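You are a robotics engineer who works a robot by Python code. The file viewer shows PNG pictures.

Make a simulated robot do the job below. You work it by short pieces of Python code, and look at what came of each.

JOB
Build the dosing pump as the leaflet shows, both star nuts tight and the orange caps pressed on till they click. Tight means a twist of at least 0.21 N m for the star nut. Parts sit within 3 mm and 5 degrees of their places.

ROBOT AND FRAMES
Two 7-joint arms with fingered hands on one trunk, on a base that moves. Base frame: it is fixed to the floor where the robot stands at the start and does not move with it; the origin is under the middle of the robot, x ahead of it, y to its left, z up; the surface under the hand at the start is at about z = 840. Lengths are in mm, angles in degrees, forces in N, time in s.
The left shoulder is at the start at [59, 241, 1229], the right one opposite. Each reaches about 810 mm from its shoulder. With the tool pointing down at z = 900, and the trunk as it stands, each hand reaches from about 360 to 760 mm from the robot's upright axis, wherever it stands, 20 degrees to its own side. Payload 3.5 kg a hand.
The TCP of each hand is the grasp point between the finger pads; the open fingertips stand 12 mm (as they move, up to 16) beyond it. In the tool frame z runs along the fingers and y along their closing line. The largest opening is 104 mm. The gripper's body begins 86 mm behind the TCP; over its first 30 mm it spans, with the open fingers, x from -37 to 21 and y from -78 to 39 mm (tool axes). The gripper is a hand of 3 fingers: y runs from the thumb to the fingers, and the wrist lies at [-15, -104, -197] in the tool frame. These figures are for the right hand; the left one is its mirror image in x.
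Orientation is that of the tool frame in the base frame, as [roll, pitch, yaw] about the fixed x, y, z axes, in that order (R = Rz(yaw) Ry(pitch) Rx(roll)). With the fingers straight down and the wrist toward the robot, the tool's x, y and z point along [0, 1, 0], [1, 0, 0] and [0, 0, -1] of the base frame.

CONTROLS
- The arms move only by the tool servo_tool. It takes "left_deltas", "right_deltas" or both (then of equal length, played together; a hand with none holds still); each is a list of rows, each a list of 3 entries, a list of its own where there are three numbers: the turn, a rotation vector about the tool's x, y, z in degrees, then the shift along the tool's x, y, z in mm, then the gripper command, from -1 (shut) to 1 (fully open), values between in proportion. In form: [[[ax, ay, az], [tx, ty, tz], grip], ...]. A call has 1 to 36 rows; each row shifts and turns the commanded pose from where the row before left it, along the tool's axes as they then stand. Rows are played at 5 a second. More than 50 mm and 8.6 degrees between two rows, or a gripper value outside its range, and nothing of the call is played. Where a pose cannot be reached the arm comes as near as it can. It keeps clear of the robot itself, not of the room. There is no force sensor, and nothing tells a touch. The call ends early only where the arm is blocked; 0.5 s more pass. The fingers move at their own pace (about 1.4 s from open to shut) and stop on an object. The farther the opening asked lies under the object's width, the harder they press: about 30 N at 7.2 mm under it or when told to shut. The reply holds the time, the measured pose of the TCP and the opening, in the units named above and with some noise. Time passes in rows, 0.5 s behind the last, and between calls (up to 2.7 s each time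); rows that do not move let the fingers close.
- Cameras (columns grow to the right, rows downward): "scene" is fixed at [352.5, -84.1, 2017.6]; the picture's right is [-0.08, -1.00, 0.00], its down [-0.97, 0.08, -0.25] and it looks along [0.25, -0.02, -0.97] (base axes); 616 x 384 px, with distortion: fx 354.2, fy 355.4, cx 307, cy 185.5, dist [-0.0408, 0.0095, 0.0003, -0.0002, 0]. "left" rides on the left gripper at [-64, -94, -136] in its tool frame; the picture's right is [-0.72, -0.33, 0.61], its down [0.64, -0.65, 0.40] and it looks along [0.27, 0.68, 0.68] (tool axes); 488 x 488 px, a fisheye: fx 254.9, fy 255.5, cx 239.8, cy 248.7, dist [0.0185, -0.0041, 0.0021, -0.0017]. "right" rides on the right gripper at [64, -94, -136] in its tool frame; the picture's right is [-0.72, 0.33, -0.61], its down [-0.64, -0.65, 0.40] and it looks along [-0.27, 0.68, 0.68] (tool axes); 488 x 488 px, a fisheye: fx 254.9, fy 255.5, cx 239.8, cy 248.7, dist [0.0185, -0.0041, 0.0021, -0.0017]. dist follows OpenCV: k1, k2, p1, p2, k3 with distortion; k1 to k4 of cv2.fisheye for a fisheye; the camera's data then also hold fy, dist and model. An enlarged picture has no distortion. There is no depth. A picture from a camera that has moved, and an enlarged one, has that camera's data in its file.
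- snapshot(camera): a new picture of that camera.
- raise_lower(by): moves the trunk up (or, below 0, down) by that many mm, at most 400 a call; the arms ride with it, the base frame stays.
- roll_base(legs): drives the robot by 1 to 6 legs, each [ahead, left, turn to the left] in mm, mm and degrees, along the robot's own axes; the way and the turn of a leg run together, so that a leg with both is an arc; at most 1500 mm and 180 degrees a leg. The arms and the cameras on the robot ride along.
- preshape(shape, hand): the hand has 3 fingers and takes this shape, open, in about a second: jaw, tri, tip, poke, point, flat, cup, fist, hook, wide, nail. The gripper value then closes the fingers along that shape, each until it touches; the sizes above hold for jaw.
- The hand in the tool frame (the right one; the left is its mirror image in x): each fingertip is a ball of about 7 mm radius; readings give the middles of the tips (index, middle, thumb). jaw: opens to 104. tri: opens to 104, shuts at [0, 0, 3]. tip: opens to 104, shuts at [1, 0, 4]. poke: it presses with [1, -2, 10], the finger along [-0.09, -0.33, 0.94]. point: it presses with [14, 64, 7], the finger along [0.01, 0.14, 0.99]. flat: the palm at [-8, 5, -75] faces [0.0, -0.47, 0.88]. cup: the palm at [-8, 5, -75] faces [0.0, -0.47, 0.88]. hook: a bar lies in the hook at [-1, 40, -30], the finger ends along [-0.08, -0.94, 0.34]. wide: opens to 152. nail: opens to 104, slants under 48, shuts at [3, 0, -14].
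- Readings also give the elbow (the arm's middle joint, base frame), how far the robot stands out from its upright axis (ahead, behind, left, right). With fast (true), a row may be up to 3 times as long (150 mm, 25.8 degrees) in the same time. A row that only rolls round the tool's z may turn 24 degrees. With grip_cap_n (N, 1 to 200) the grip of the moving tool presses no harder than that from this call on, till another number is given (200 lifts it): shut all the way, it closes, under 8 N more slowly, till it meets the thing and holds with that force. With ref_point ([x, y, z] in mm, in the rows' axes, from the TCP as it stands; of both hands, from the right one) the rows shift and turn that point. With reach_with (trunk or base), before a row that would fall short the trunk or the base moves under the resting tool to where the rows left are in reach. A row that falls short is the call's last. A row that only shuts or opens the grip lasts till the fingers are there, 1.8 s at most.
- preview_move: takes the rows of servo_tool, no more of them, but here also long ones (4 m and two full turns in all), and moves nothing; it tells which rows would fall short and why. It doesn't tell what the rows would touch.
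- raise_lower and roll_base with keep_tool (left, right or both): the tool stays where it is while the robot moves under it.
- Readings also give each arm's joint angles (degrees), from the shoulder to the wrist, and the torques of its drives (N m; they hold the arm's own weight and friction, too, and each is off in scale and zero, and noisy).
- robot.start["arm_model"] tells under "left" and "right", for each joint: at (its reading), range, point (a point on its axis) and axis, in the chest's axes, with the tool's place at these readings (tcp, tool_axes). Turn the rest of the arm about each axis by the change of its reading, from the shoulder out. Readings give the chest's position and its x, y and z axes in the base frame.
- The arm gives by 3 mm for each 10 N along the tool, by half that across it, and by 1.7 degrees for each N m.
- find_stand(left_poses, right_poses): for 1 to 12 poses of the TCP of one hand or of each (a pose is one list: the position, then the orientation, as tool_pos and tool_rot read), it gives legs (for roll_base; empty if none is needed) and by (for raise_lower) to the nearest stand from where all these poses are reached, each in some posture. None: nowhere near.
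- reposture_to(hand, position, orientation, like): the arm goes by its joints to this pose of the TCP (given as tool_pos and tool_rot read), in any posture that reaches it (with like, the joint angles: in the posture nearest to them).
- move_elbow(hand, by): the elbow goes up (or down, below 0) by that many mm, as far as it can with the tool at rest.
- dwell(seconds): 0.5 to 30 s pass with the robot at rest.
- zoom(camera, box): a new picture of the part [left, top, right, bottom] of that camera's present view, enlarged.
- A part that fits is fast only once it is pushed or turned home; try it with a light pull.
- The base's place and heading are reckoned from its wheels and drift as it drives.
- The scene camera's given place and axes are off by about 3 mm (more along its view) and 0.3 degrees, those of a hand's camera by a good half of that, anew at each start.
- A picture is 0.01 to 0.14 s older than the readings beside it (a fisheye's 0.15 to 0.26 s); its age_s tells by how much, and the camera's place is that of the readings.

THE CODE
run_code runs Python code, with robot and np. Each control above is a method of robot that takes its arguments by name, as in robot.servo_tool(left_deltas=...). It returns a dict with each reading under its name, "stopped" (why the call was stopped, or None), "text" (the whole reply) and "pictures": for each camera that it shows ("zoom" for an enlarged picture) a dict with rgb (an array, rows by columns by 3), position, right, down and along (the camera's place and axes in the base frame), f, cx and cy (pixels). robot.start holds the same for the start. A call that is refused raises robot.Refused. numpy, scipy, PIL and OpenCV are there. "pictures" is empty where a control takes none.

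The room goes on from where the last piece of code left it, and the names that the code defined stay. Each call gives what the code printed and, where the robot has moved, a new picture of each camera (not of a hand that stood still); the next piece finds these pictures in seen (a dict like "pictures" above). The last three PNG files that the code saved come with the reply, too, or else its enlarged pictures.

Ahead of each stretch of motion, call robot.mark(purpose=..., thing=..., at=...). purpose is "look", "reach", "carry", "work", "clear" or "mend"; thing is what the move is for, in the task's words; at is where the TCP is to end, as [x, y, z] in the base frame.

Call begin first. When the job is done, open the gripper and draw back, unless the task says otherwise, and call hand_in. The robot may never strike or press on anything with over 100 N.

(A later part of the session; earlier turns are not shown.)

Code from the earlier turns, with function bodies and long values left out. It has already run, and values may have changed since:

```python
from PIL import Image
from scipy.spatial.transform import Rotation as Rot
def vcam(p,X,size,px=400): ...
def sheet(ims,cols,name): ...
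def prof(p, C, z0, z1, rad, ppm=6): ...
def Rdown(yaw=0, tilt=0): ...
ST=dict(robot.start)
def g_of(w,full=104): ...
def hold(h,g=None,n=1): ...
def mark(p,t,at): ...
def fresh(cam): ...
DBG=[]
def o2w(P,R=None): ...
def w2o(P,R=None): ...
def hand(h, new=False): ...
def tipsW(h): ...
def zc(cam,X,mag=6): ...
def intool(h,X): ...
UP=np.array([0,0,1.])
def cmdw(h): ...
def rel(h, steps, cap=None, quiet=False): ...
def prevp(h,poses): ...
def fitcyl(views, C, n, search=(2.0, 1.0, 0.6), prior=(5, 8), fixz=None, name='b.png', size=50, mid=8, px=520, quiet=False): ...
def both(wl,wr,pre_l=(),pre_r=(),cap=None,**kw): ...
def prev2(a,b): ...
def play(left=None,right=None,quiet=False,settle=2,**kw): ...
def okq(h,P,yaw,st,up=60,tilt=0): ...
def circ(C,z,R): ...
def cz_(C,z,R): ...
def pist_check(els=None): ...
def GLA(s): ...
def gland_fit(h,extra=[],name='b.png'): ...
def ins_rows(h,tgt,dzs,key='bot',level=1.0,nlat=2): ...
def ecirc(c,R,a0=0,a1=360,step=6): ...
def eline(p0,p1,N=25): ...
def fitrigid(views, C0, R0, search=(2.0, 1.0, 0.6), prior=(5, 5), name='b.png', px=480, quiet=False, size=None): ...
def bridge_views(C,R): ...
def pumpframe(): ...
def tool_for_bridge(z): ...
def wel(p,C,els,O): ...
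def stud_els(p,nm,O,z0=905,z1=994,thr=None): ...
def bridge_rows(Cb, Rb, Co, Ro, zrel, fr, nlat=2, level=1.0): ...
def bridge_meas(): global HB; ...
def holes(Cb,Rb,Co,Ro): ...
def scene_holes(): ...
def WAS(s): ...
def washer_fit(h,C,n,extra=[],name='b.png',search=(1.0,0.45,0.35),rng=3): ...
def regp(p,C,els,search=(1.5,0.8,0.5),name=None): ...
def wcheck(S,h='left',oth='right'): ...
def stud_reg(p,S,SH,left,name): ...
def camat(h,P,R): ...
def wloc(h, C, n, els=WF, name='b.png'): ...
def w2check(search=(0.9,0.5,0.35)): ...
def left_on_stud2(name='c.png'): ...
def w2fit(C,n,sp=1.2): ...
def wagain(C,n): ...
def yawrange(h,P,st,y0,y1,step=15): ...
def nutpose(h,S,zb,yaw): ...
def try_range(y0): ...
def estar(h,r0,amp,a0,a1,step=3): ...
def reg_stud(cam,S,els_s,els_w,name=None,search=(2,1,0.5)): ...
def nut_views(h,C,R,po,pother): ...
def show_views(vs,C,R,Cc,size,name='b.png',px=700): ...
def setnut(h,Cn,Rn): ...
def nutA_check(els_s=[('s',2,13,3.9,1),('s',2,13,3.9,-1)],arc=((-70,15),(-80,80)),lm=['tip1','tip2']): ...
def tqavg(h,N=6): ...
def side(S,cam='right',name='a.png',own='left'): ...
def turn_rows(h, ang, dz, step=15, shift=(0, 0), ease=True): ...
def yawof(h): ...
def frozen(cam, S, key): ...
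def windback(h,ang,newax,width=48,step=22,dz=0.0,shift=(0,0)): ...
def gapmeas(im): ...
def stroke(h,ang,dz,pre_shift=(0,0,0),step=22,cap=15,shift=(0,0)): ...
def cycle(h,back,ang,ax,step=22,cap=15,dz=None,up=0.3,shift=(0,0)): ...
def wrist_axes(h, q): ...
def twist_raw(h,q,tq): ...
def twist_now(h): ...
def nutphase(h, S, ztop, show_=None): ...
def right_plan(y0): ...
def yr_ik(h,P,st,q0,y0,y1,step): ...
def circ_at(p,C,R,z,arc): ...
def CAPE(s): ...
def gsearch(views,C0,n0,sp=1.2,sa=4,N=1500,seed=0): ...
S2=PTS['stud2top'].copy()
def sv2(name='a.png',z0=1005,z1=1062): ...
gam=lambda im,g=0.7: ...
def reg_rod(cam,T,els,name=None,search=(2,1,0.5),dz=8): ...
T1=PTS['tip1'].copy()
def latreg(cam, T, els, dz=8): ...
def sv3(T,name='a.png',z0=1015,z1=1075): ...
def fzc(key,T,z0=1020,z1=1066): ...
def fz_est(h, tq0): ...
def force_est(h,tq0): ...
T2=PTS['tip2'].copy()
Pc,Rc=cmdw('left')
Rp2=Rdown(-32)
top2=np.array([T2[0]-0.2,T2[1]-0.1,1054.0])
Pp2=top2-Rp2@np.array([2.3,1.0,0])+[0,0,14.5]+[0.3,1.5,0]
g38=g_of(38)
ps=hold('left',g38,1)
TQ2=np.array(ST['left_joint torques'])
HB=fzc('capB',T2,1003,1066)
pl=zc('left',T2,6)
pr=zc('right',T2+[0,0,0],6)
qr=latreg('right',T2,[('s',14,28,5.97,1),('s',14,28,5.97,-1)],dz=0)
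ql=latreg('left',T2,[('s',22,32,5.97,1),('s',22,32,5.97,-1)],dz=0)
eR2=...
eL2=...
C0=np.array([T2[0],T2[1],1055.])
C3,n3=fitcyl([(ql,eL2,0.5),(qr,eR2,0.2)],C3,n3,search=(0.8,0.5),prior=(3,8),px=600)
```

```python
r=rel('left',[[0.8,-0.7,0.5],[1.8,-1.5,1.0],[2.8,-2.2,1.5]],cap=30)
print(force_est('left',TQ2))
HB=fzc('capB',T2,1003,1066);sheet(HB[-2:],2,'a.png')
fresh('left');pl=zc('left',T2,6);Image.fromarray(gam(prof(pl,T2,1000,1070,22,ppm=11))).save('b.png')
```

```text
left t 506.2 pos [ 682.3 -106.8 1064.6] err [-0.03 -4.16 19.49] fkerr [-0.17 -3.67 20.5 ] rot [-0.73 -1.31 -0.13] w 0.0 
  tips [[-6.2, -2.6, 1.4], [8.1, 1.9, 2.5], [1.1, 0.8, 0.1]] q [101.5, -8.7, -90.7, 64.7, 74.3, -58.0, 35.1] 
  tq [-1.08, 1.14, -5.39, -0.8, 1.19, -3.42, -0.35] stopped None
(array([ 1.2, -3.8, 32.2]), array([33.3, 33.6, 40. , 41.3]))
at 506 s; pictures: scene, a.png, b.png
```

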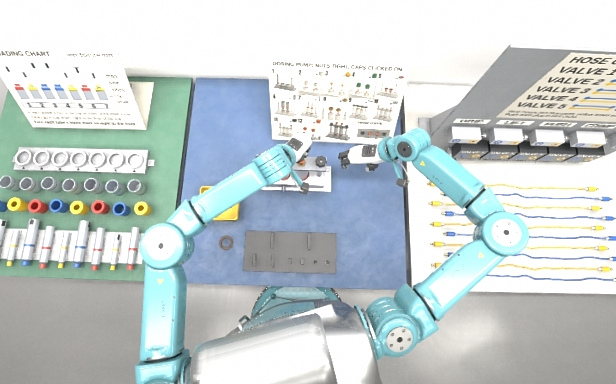

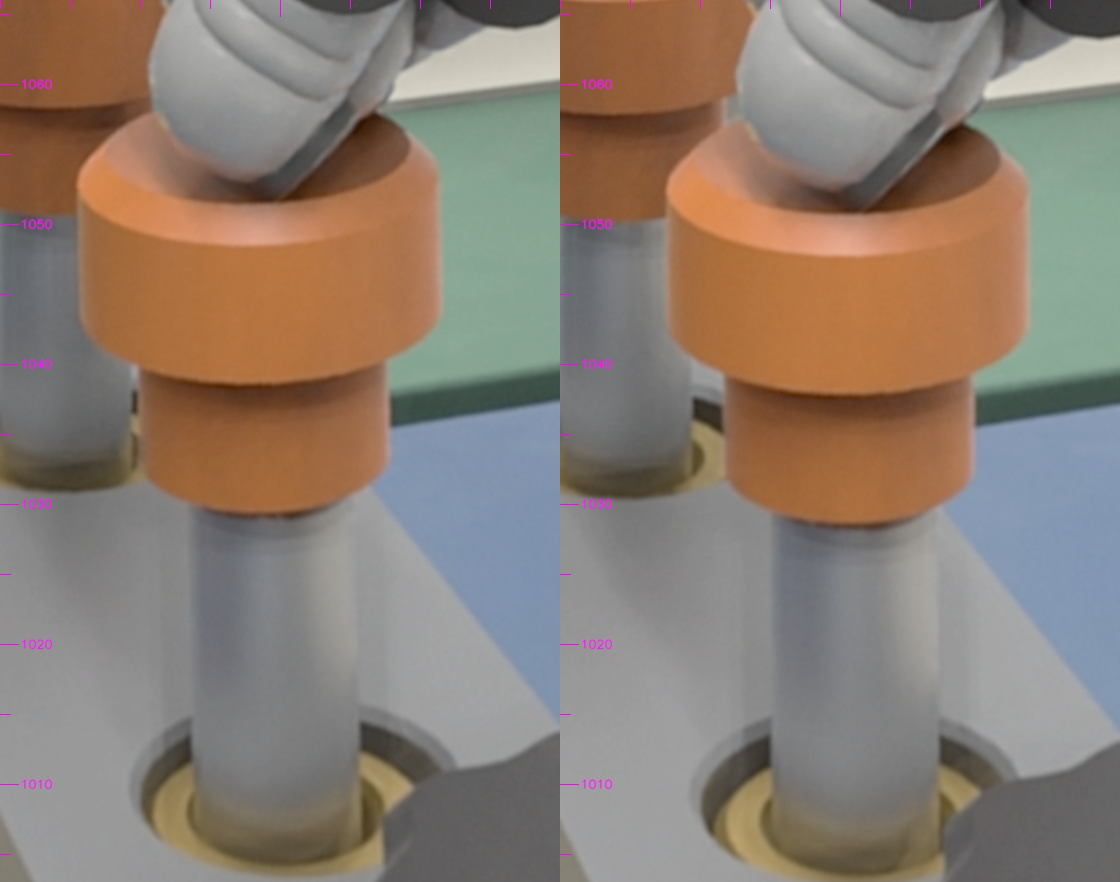

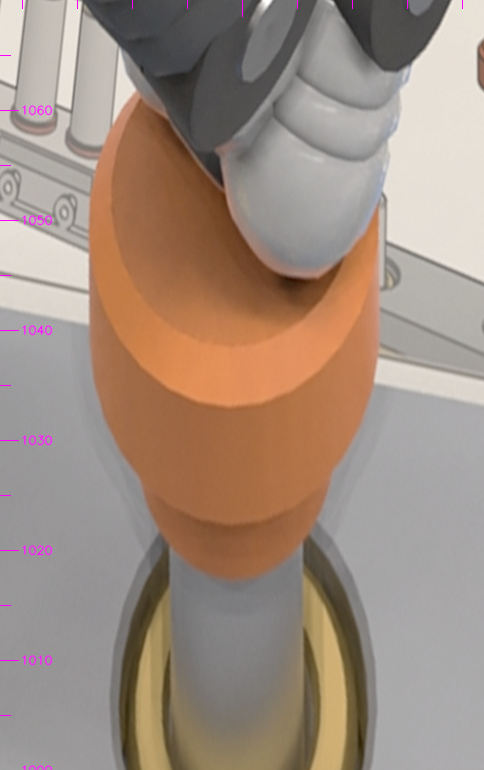

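```python
Pc,Rc=cmdw('left');print(Pc)
top2=np.array([T2[0]-0.2,T2[1]-0.1,1054.9])
Pg2=top2-Rp2@np.array([2.4,-0.2,-1.8])+[0.3,1.8,-1.3]
g40=g_of(40);Pu=Pp2+[0,0,1.0]
ps=[]
for t in (0.25,0.6,0.9):ps.append(w2o(Pc+(Pu-Pc)*t,Rp2)+(-1,))
ps.append(w2o(Pu,Rp2)+(-1,))
ps.append(w2o(Pu,Rp2)+(g40,))
for t,tz in ((0.6,0.2),(1,0.55),(1,0.87),(1,1)):ps.append(w2o(Pu+(Pg2-Pu)*[t,t,tz],Rp2)+(g40,))
print([o2w(p[0],p[1])[0].round(1) for p in ps],prevp('left',ps))
mark('work','second orange cap, check it with a light pull',Pg2)
r=play(left=ps,settle=2,grip_cap_n=30)
HB=fzc('capB',T2,1003,1066);fresh('left');fresh('right');print(hand('left')[0],intool('left',top2))
pl=zc('left',T2,6);pr=zc('right',T2+[0,0,0],6)
sheet([gam(prof(pl,T2,1000,1070,22,ppm=13)),gam(prof(pr,T2,1000,1070,22,ppm=13))],2,'a.png')
```

```text
[ 681.34  -97.69 1045.  ]
[array([ 680.7,  -98.5, 1051.1]), array([ 679.9,  -99.7, 1059.7]), array([ 679.2, -100.8, 1067. ]), array([ 678.9, -101.1, 1069.5]), array([ 678.9, -101.1, 1069.5]), array([ 679.5, -101.3, 1066. ]), array([ 679.9, -101.5, 1059.8]), array([ 679.9, -101.5, 1054.1]), array([ 679.9, -101.5, 1051.8])] every row is in reach
left t 509.3 pos [ 680.  -107.1 1053. ] err [-0.86 -0.65  1.09] fkerr [ 0.58 -1.67 -0.21] rot [ 0.06 -0.27 -0.12] w 39.4 
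  tips [[-5.1, 27.2, 3.6], [11.1, 27.1, 4.3], [0.3, -27.9, 3.1]] q [100.3, -9.3, -90.9, 64.5, 73.6, -58.7, 35.3] 
  tq [14.58, 2.29, 6.26, -1.69, -0.09, 0.36, 0.01] stopped None
[ 678.9  -102.44 1052.58] [ 2.05  0.87 -2.3 ]
at 509 s; pictures: scene, left, a.png
```

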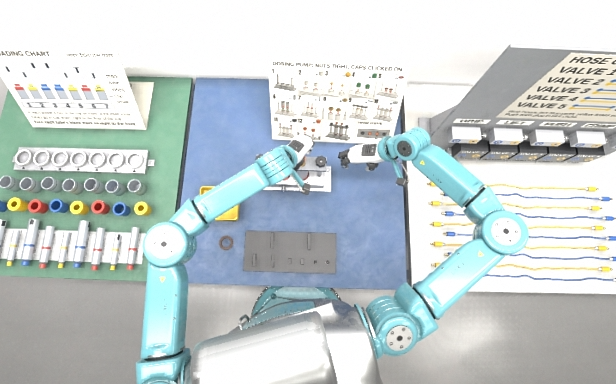

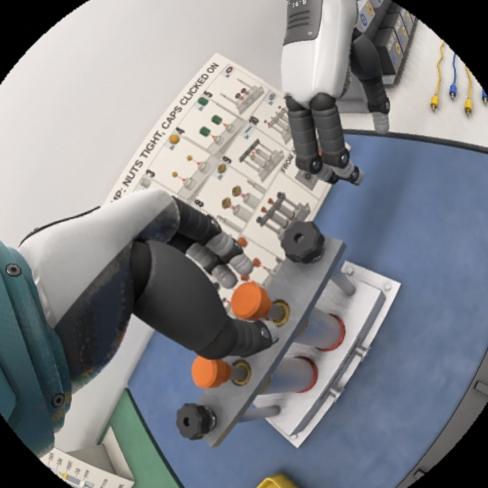

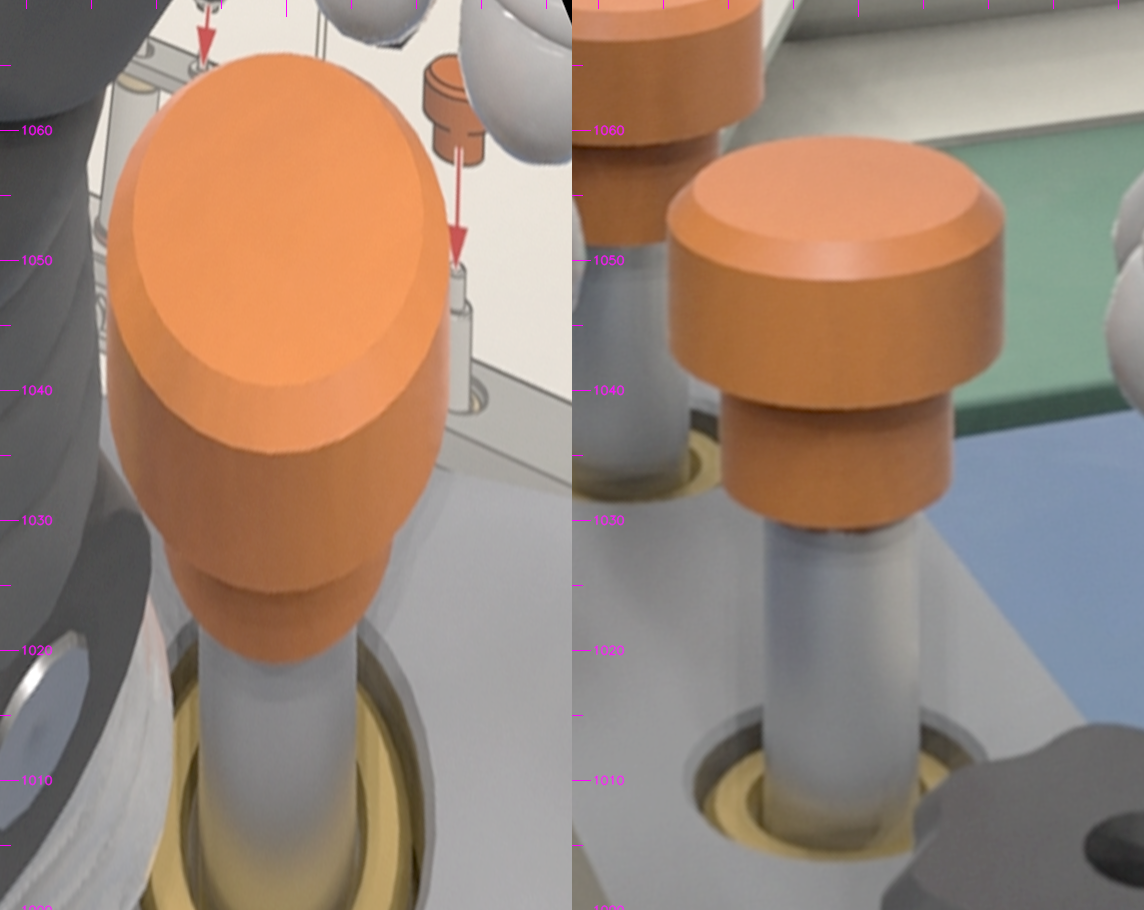

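```python
d=np.zeros(3)
r=rel('left',[(d,-1),(d+[0,0,2],-1),(d+[0,0,5],-1),(d+[0,0,8],-1)],cap=8)
HB=fzc('capB',T2,1003,1066);sheet(HB[-2:],2,'a.png');print(force_est('left',TQ2))
```

```text
left t 511.3 pos [ 681.  -106.9 1060.1] err [ 0.14 -0.45  0.19] fkerr [ 1.15 -1.21 -1.48] rot [ 0.06 -0.27 -0.12] w 17.4 
  tips [[-6.6, 15.3, 4.2], [11.1, 16.1, 4.0], [-0.6, -19.0, 2.5]] q [100.8, -9.3, -90.2, 64.3, 74.0, -59.4, 34.9] 
  tq [15.52, 2.02, 6.68, -1.98, -0.12, 0.47, -0.01] stopped None
(array([ 0.2, -1. , -2.5]), array([-2.5, -1.9,  1.2, -0.8]))
at 511 s; pictures: scene, left, a.png
```

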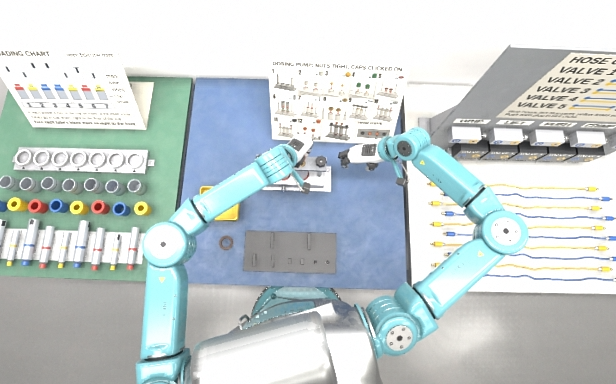

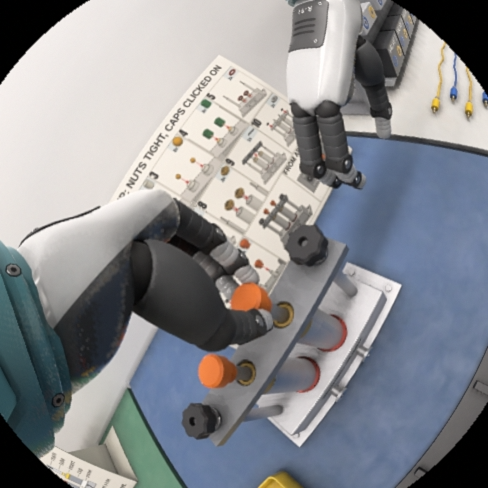

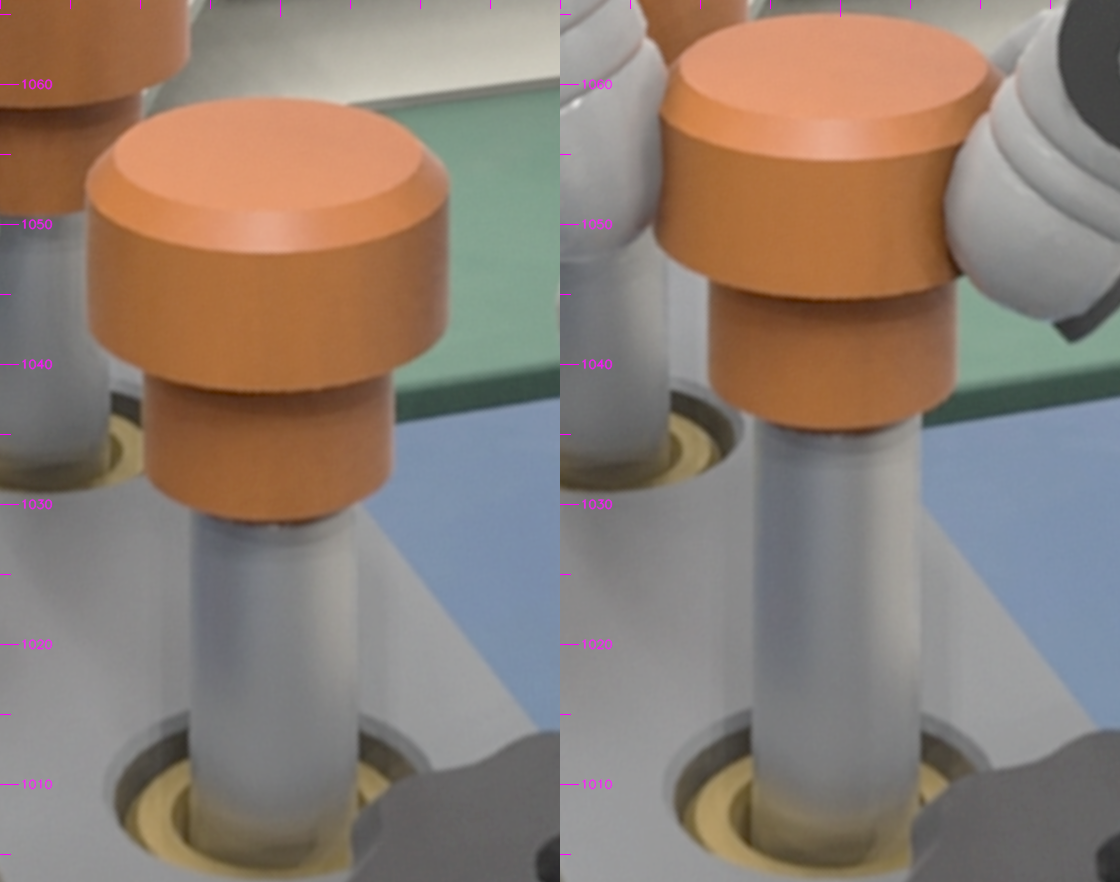

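```python
mark('work','piston with its cap, push it back down',Pg2-[0,0,2])
r=rel('left',[[0,0,-2.5],[0,0.1,-6],[0,0.2,-9],[0,0.3,-11]],cap=8)
HB=fzc('capB',T2,1003,1066);sheet([HB[-3],HB[-1]],2,'a.png');print(force_est('left',TQ2))
Pl0,Rl0=cmdw('left');Pr0,Rr0=cmdw('right')
pre_l=hold('left',g40,1);pre_r=hold('right',None,1)
EL=np.array([560,60,1110.]);ER=np.array([585,-330,1075.])
wl=[(Pl0+[0,0,36],Rl0,g40),(np.array([630,-45,1105.]),Rdown(-36),0.3),(EL,Rdown(-45),1.0)]
wr=[(ER,Rdown(78),1.0)]
a,b=both(wl,wr,pre_l=pre_l,pre_r=pre_r,v=34,acc=12,blend=20)
print(len(a),prev2(a,b))
for x,y in zip(a,b):print(o2w(x[0],x[1])[0].round(0),round(x[2],2),o2w(y[0],y[1])[0].round(0),round(y[2],2))
```

```text
left t 512.6 pos [ 680.2 -108.  1052. ] err [-0.66 -1.85  3.09] fkerr [ 0.4  -1.18  1.7 ] rot [-0.05 -0.44 -0.12] w 18.7 
  tips [[-6.6, 15.3, 4.2], [11.4, 14.9, 3.7], [-0.5, -18.5, 2.7]] q [99.9, -9.0, -90.7, 64.9, 73.0, -58.6, 35.4] 
  tq [11.45, 1.76, 3.74, -1.7, 0.16, -0.46, -0.05] stopped None
(array([ 0.3, -1.4,  6.1]), array([ 6.3,  6.7, 14. ,  9.3]))
11 every row is in reach
left 
[ 680. -101. 1049.] -0.23 [ 655. -262. 1020.] -0.08
[ 680. -101. 1061.] -0.23 [ 652. -266. 1023.] -0.02
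[ 677.  -98. 1081.] -0.23 [ 645. -272. 1028.] 0.08
[ 659.  -78. 1093.] -0.01 [ 636. -281. 1035.] 0.22
[ 638.  -53. 1102.] 0.22 [ 624. -292. 1045.] 0.4
[ 618.  -27. 1106.] 0.42 [ 613. -303. 1053.] 0.57
[ 599.    1. 1107.] 0.61 [ 604. -311. 1060.] 0.71
[ 584.   25. 1108.] 0.76 [ 597. -319. 1066.] 0.82
[ 572.   42. 1109.] 0.88 [ 591. -324. 1070.] 0.91
[ 564.   54. 1110.] 0.96 [ 587. -328. 1073.] 0.97
[ 560.   60. 1110.] 1.0 [ 585. -330. 1075.] 1.0
at 513 s; pictures: scene, left, a.png
```

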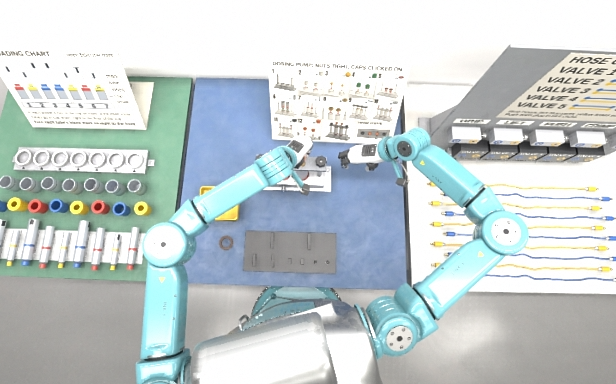

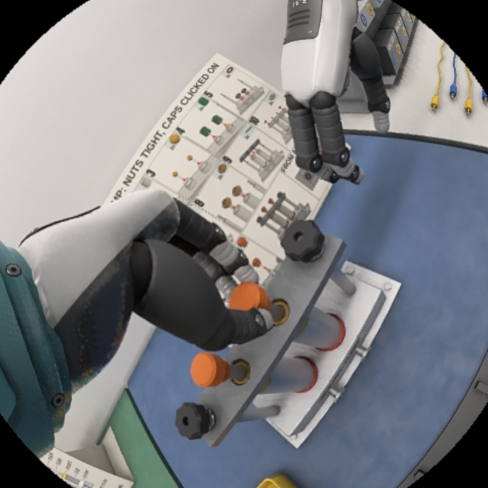

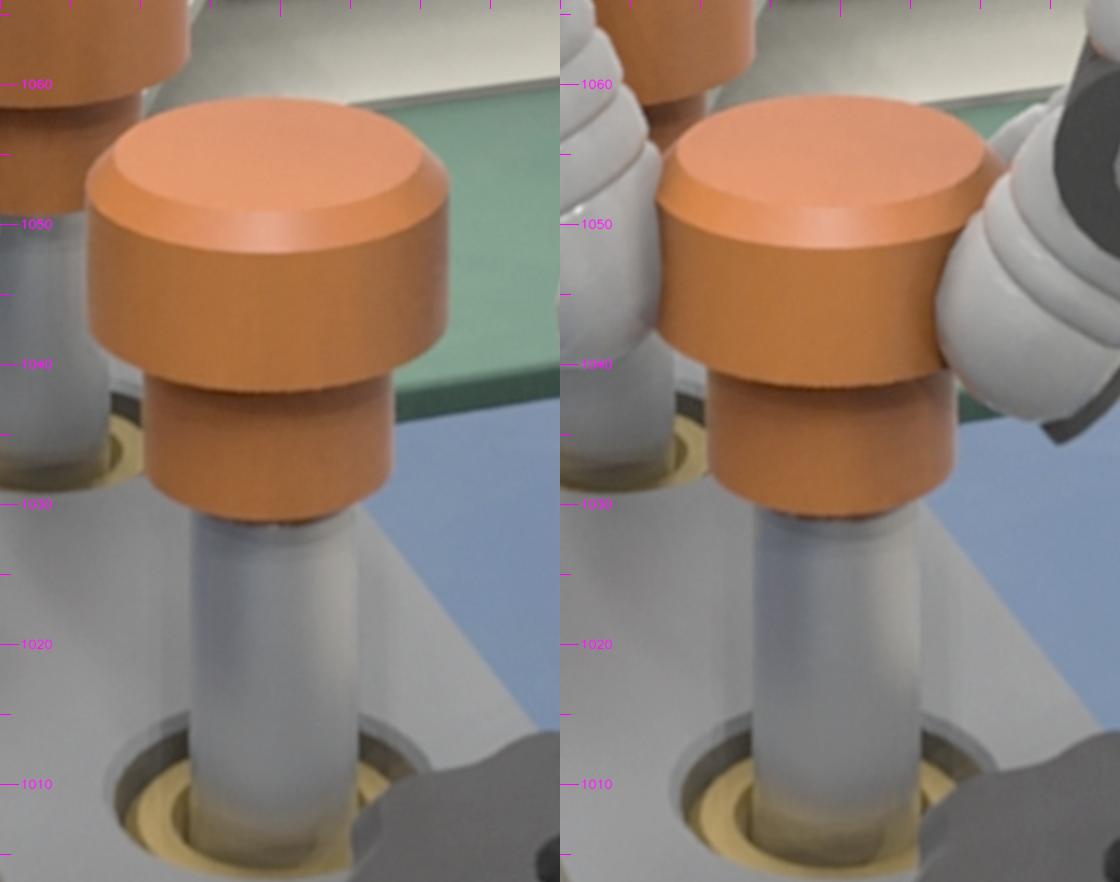

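```python
mark('clear','finished dosing pump',EL)
r=play(left=a,right=b,settle=3,grip_cap_n=200)
fresh('left');fresh('right');fresh('scene')
M=np.array([683,-70,950.])
ims=[]
for cam in ['left','right']:
    p=zc(cam,M,2);ims.append(gam(vcam(p,M,300,750)['rgb'],0.8))
sheet(ims,2,'a.png')
z=robot.zoom(camera='scene',box=[170,60,420,290])['pictures']['zoom']['rgb'];Image.fromarray(z).resize((z.shape[1]*2,z.shape[0]*2),Image.BICUBIC).save('b.png')
```

```text
left t 516.6 pos [ 561.4   57.7 1108.7] err [-1.18  1.44 -1.42] fkerr [-1.79  0.79 -1.17] rot [ 0.07  0.07 -0.02] w 97.0 
  tips [[-7.1, 59.5, 2.0], [11.2, 59.1, 3.9], [-0.2, -60.2, 2.1]] q [105.9, 31.0, -84.5, 111.9, 85.1, -63.2, 27.9] 
  tq [12.99, 0.57, 6.87, -2.61, -0.05, 0.43, 0.02] stopped None
right t 516.6 pos [ 582.5 -338.2 1073.1] err [-1.16 -4.23 -2.  ] fkerr [-2.3  -3.94 -1.21] rot [-0.14 -0.17 -0.02] w 98.1 
  tips [[5.9, 59.6, 2.6], [-11.4, 58.2, 3.7], [0.9, -59.1, 1.8]] q [131.0, 91.5, -114.4, 109.0, -60.0, 74.9, 130.4] 
  tq [5.62, -7.09, 5.96, -0.32, 0.28, -0.36, 0.16] stopped None
at 518 s; pictures: scene, right, left, a.png, b.png
```

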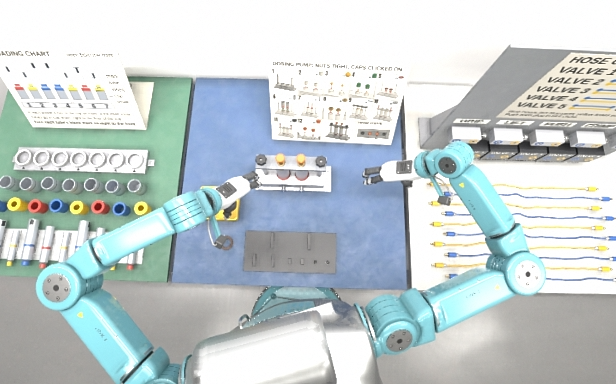

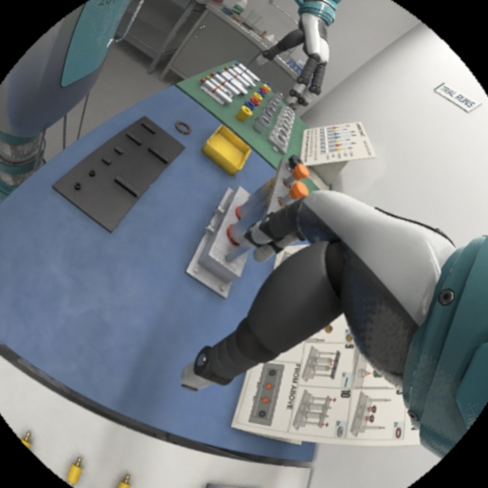

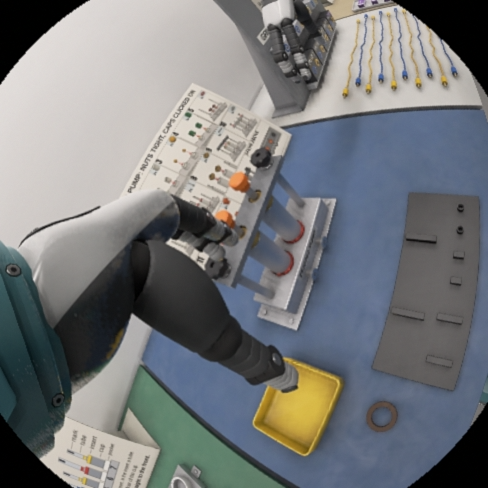

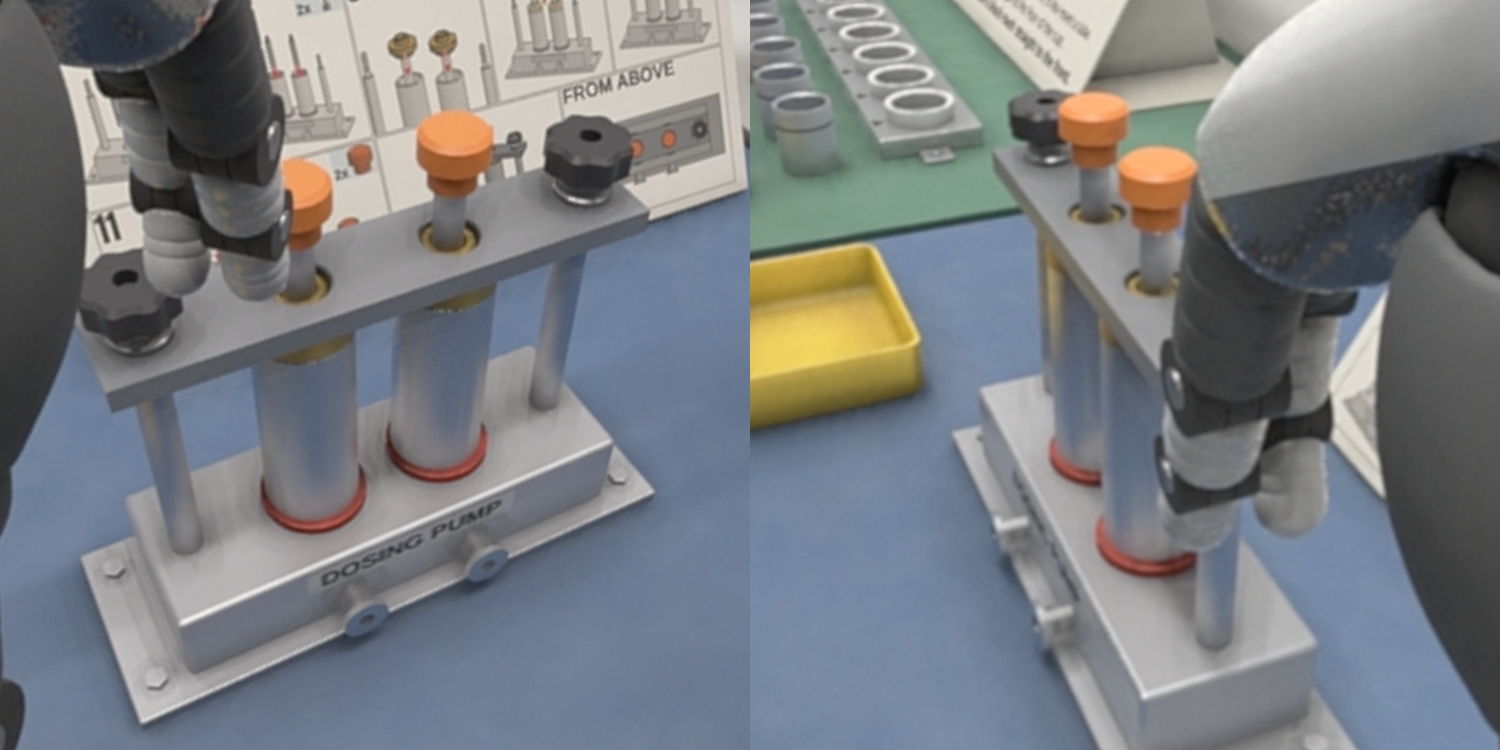

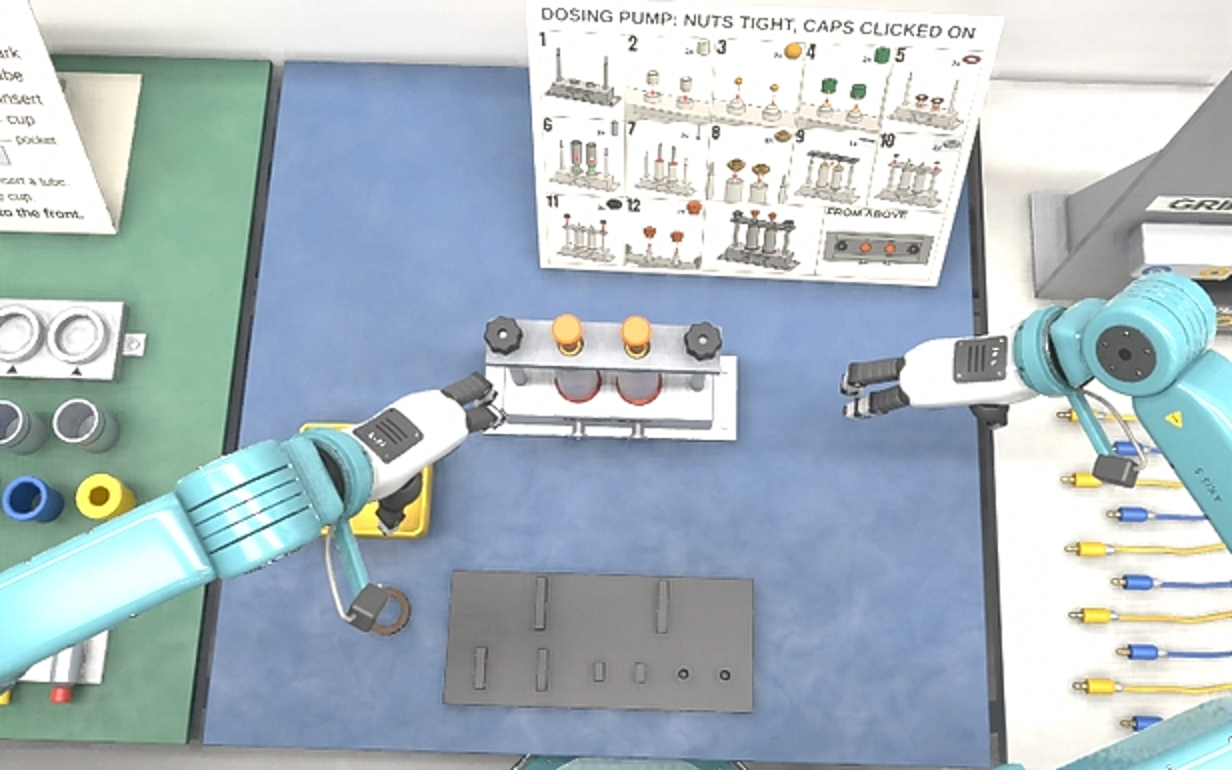

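```python
DBG.clear()
ims=[]
for cam,X in [('left',T2+[0,0,-5]),('left',S2+[0,0,-5]),('left',np.array([692.1,16.5,1025])),('right',T1+[0,0,-5]),('right',T2+[0,0,-5]),('right',np.array([692.1,16.5,1025]))]:
    p=zc(cam,X,6);ims.append(gam(prof(p,X,998,1072,26,ppm=7)))
sheet(ims,3,'a.png')
for nm,T in (('capA',T1),('capB',T2)):
    C0=np.array([T[0],T[1],1054.5]);p=zc('right',C0-[0,0,8],6)
    C,n=gsearch([(p,eR2)],C0,UP,sp=2,sa=1.5,N=500)
    C,n=fitcyl([(p,eR2,0.01)],C,n,search=(0.8,0.5),prior=(1.5,5),name=None);print(nm,C-T)
```

```text
scores [-0.77 -0.77 -0.77 -0.77 -0.77]
C [ 681.97  -48.23 1056.33] tilt(x,y) deg [-0.65 -1.48] sd [0.45 0.91 0.44 0.27 0.36] shifts [ 0. -0.] inl 110/165
capA [-4.72 -8.29 14.28]
  scores [-0.74 -0.74 -0.74 -0.74 -0.74]
C [ 672.73 -112.67 1060.77] tilt(x,y) deg [-1.87 -1.11] sd [0.48 0.85 0.48 0.27 0.36] shifts [-0.  0.] inl 116/164
capB [ -8.18 -11.59  18.66]
at 524 s; pictures: a.png
```

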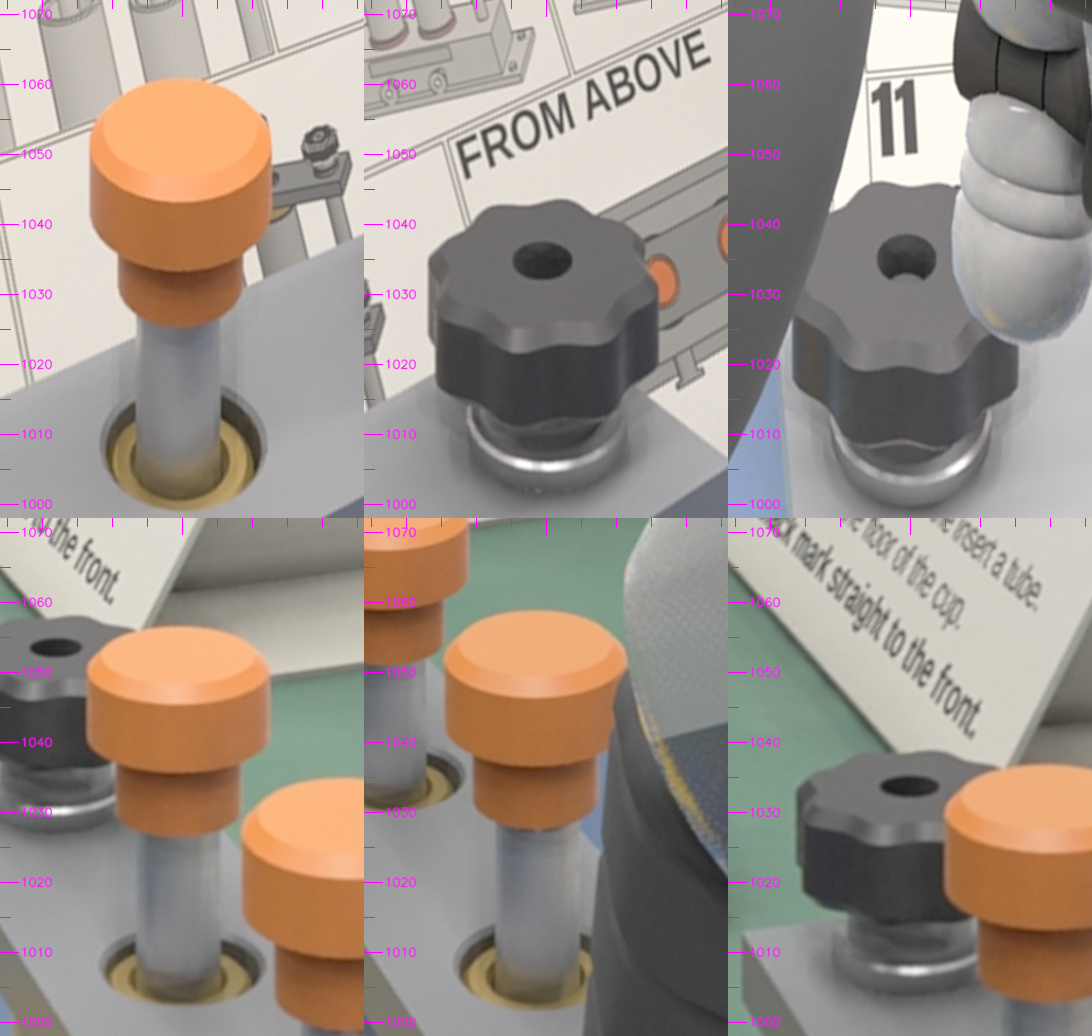

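Request:
hand_in()

```text
Handed in.
```

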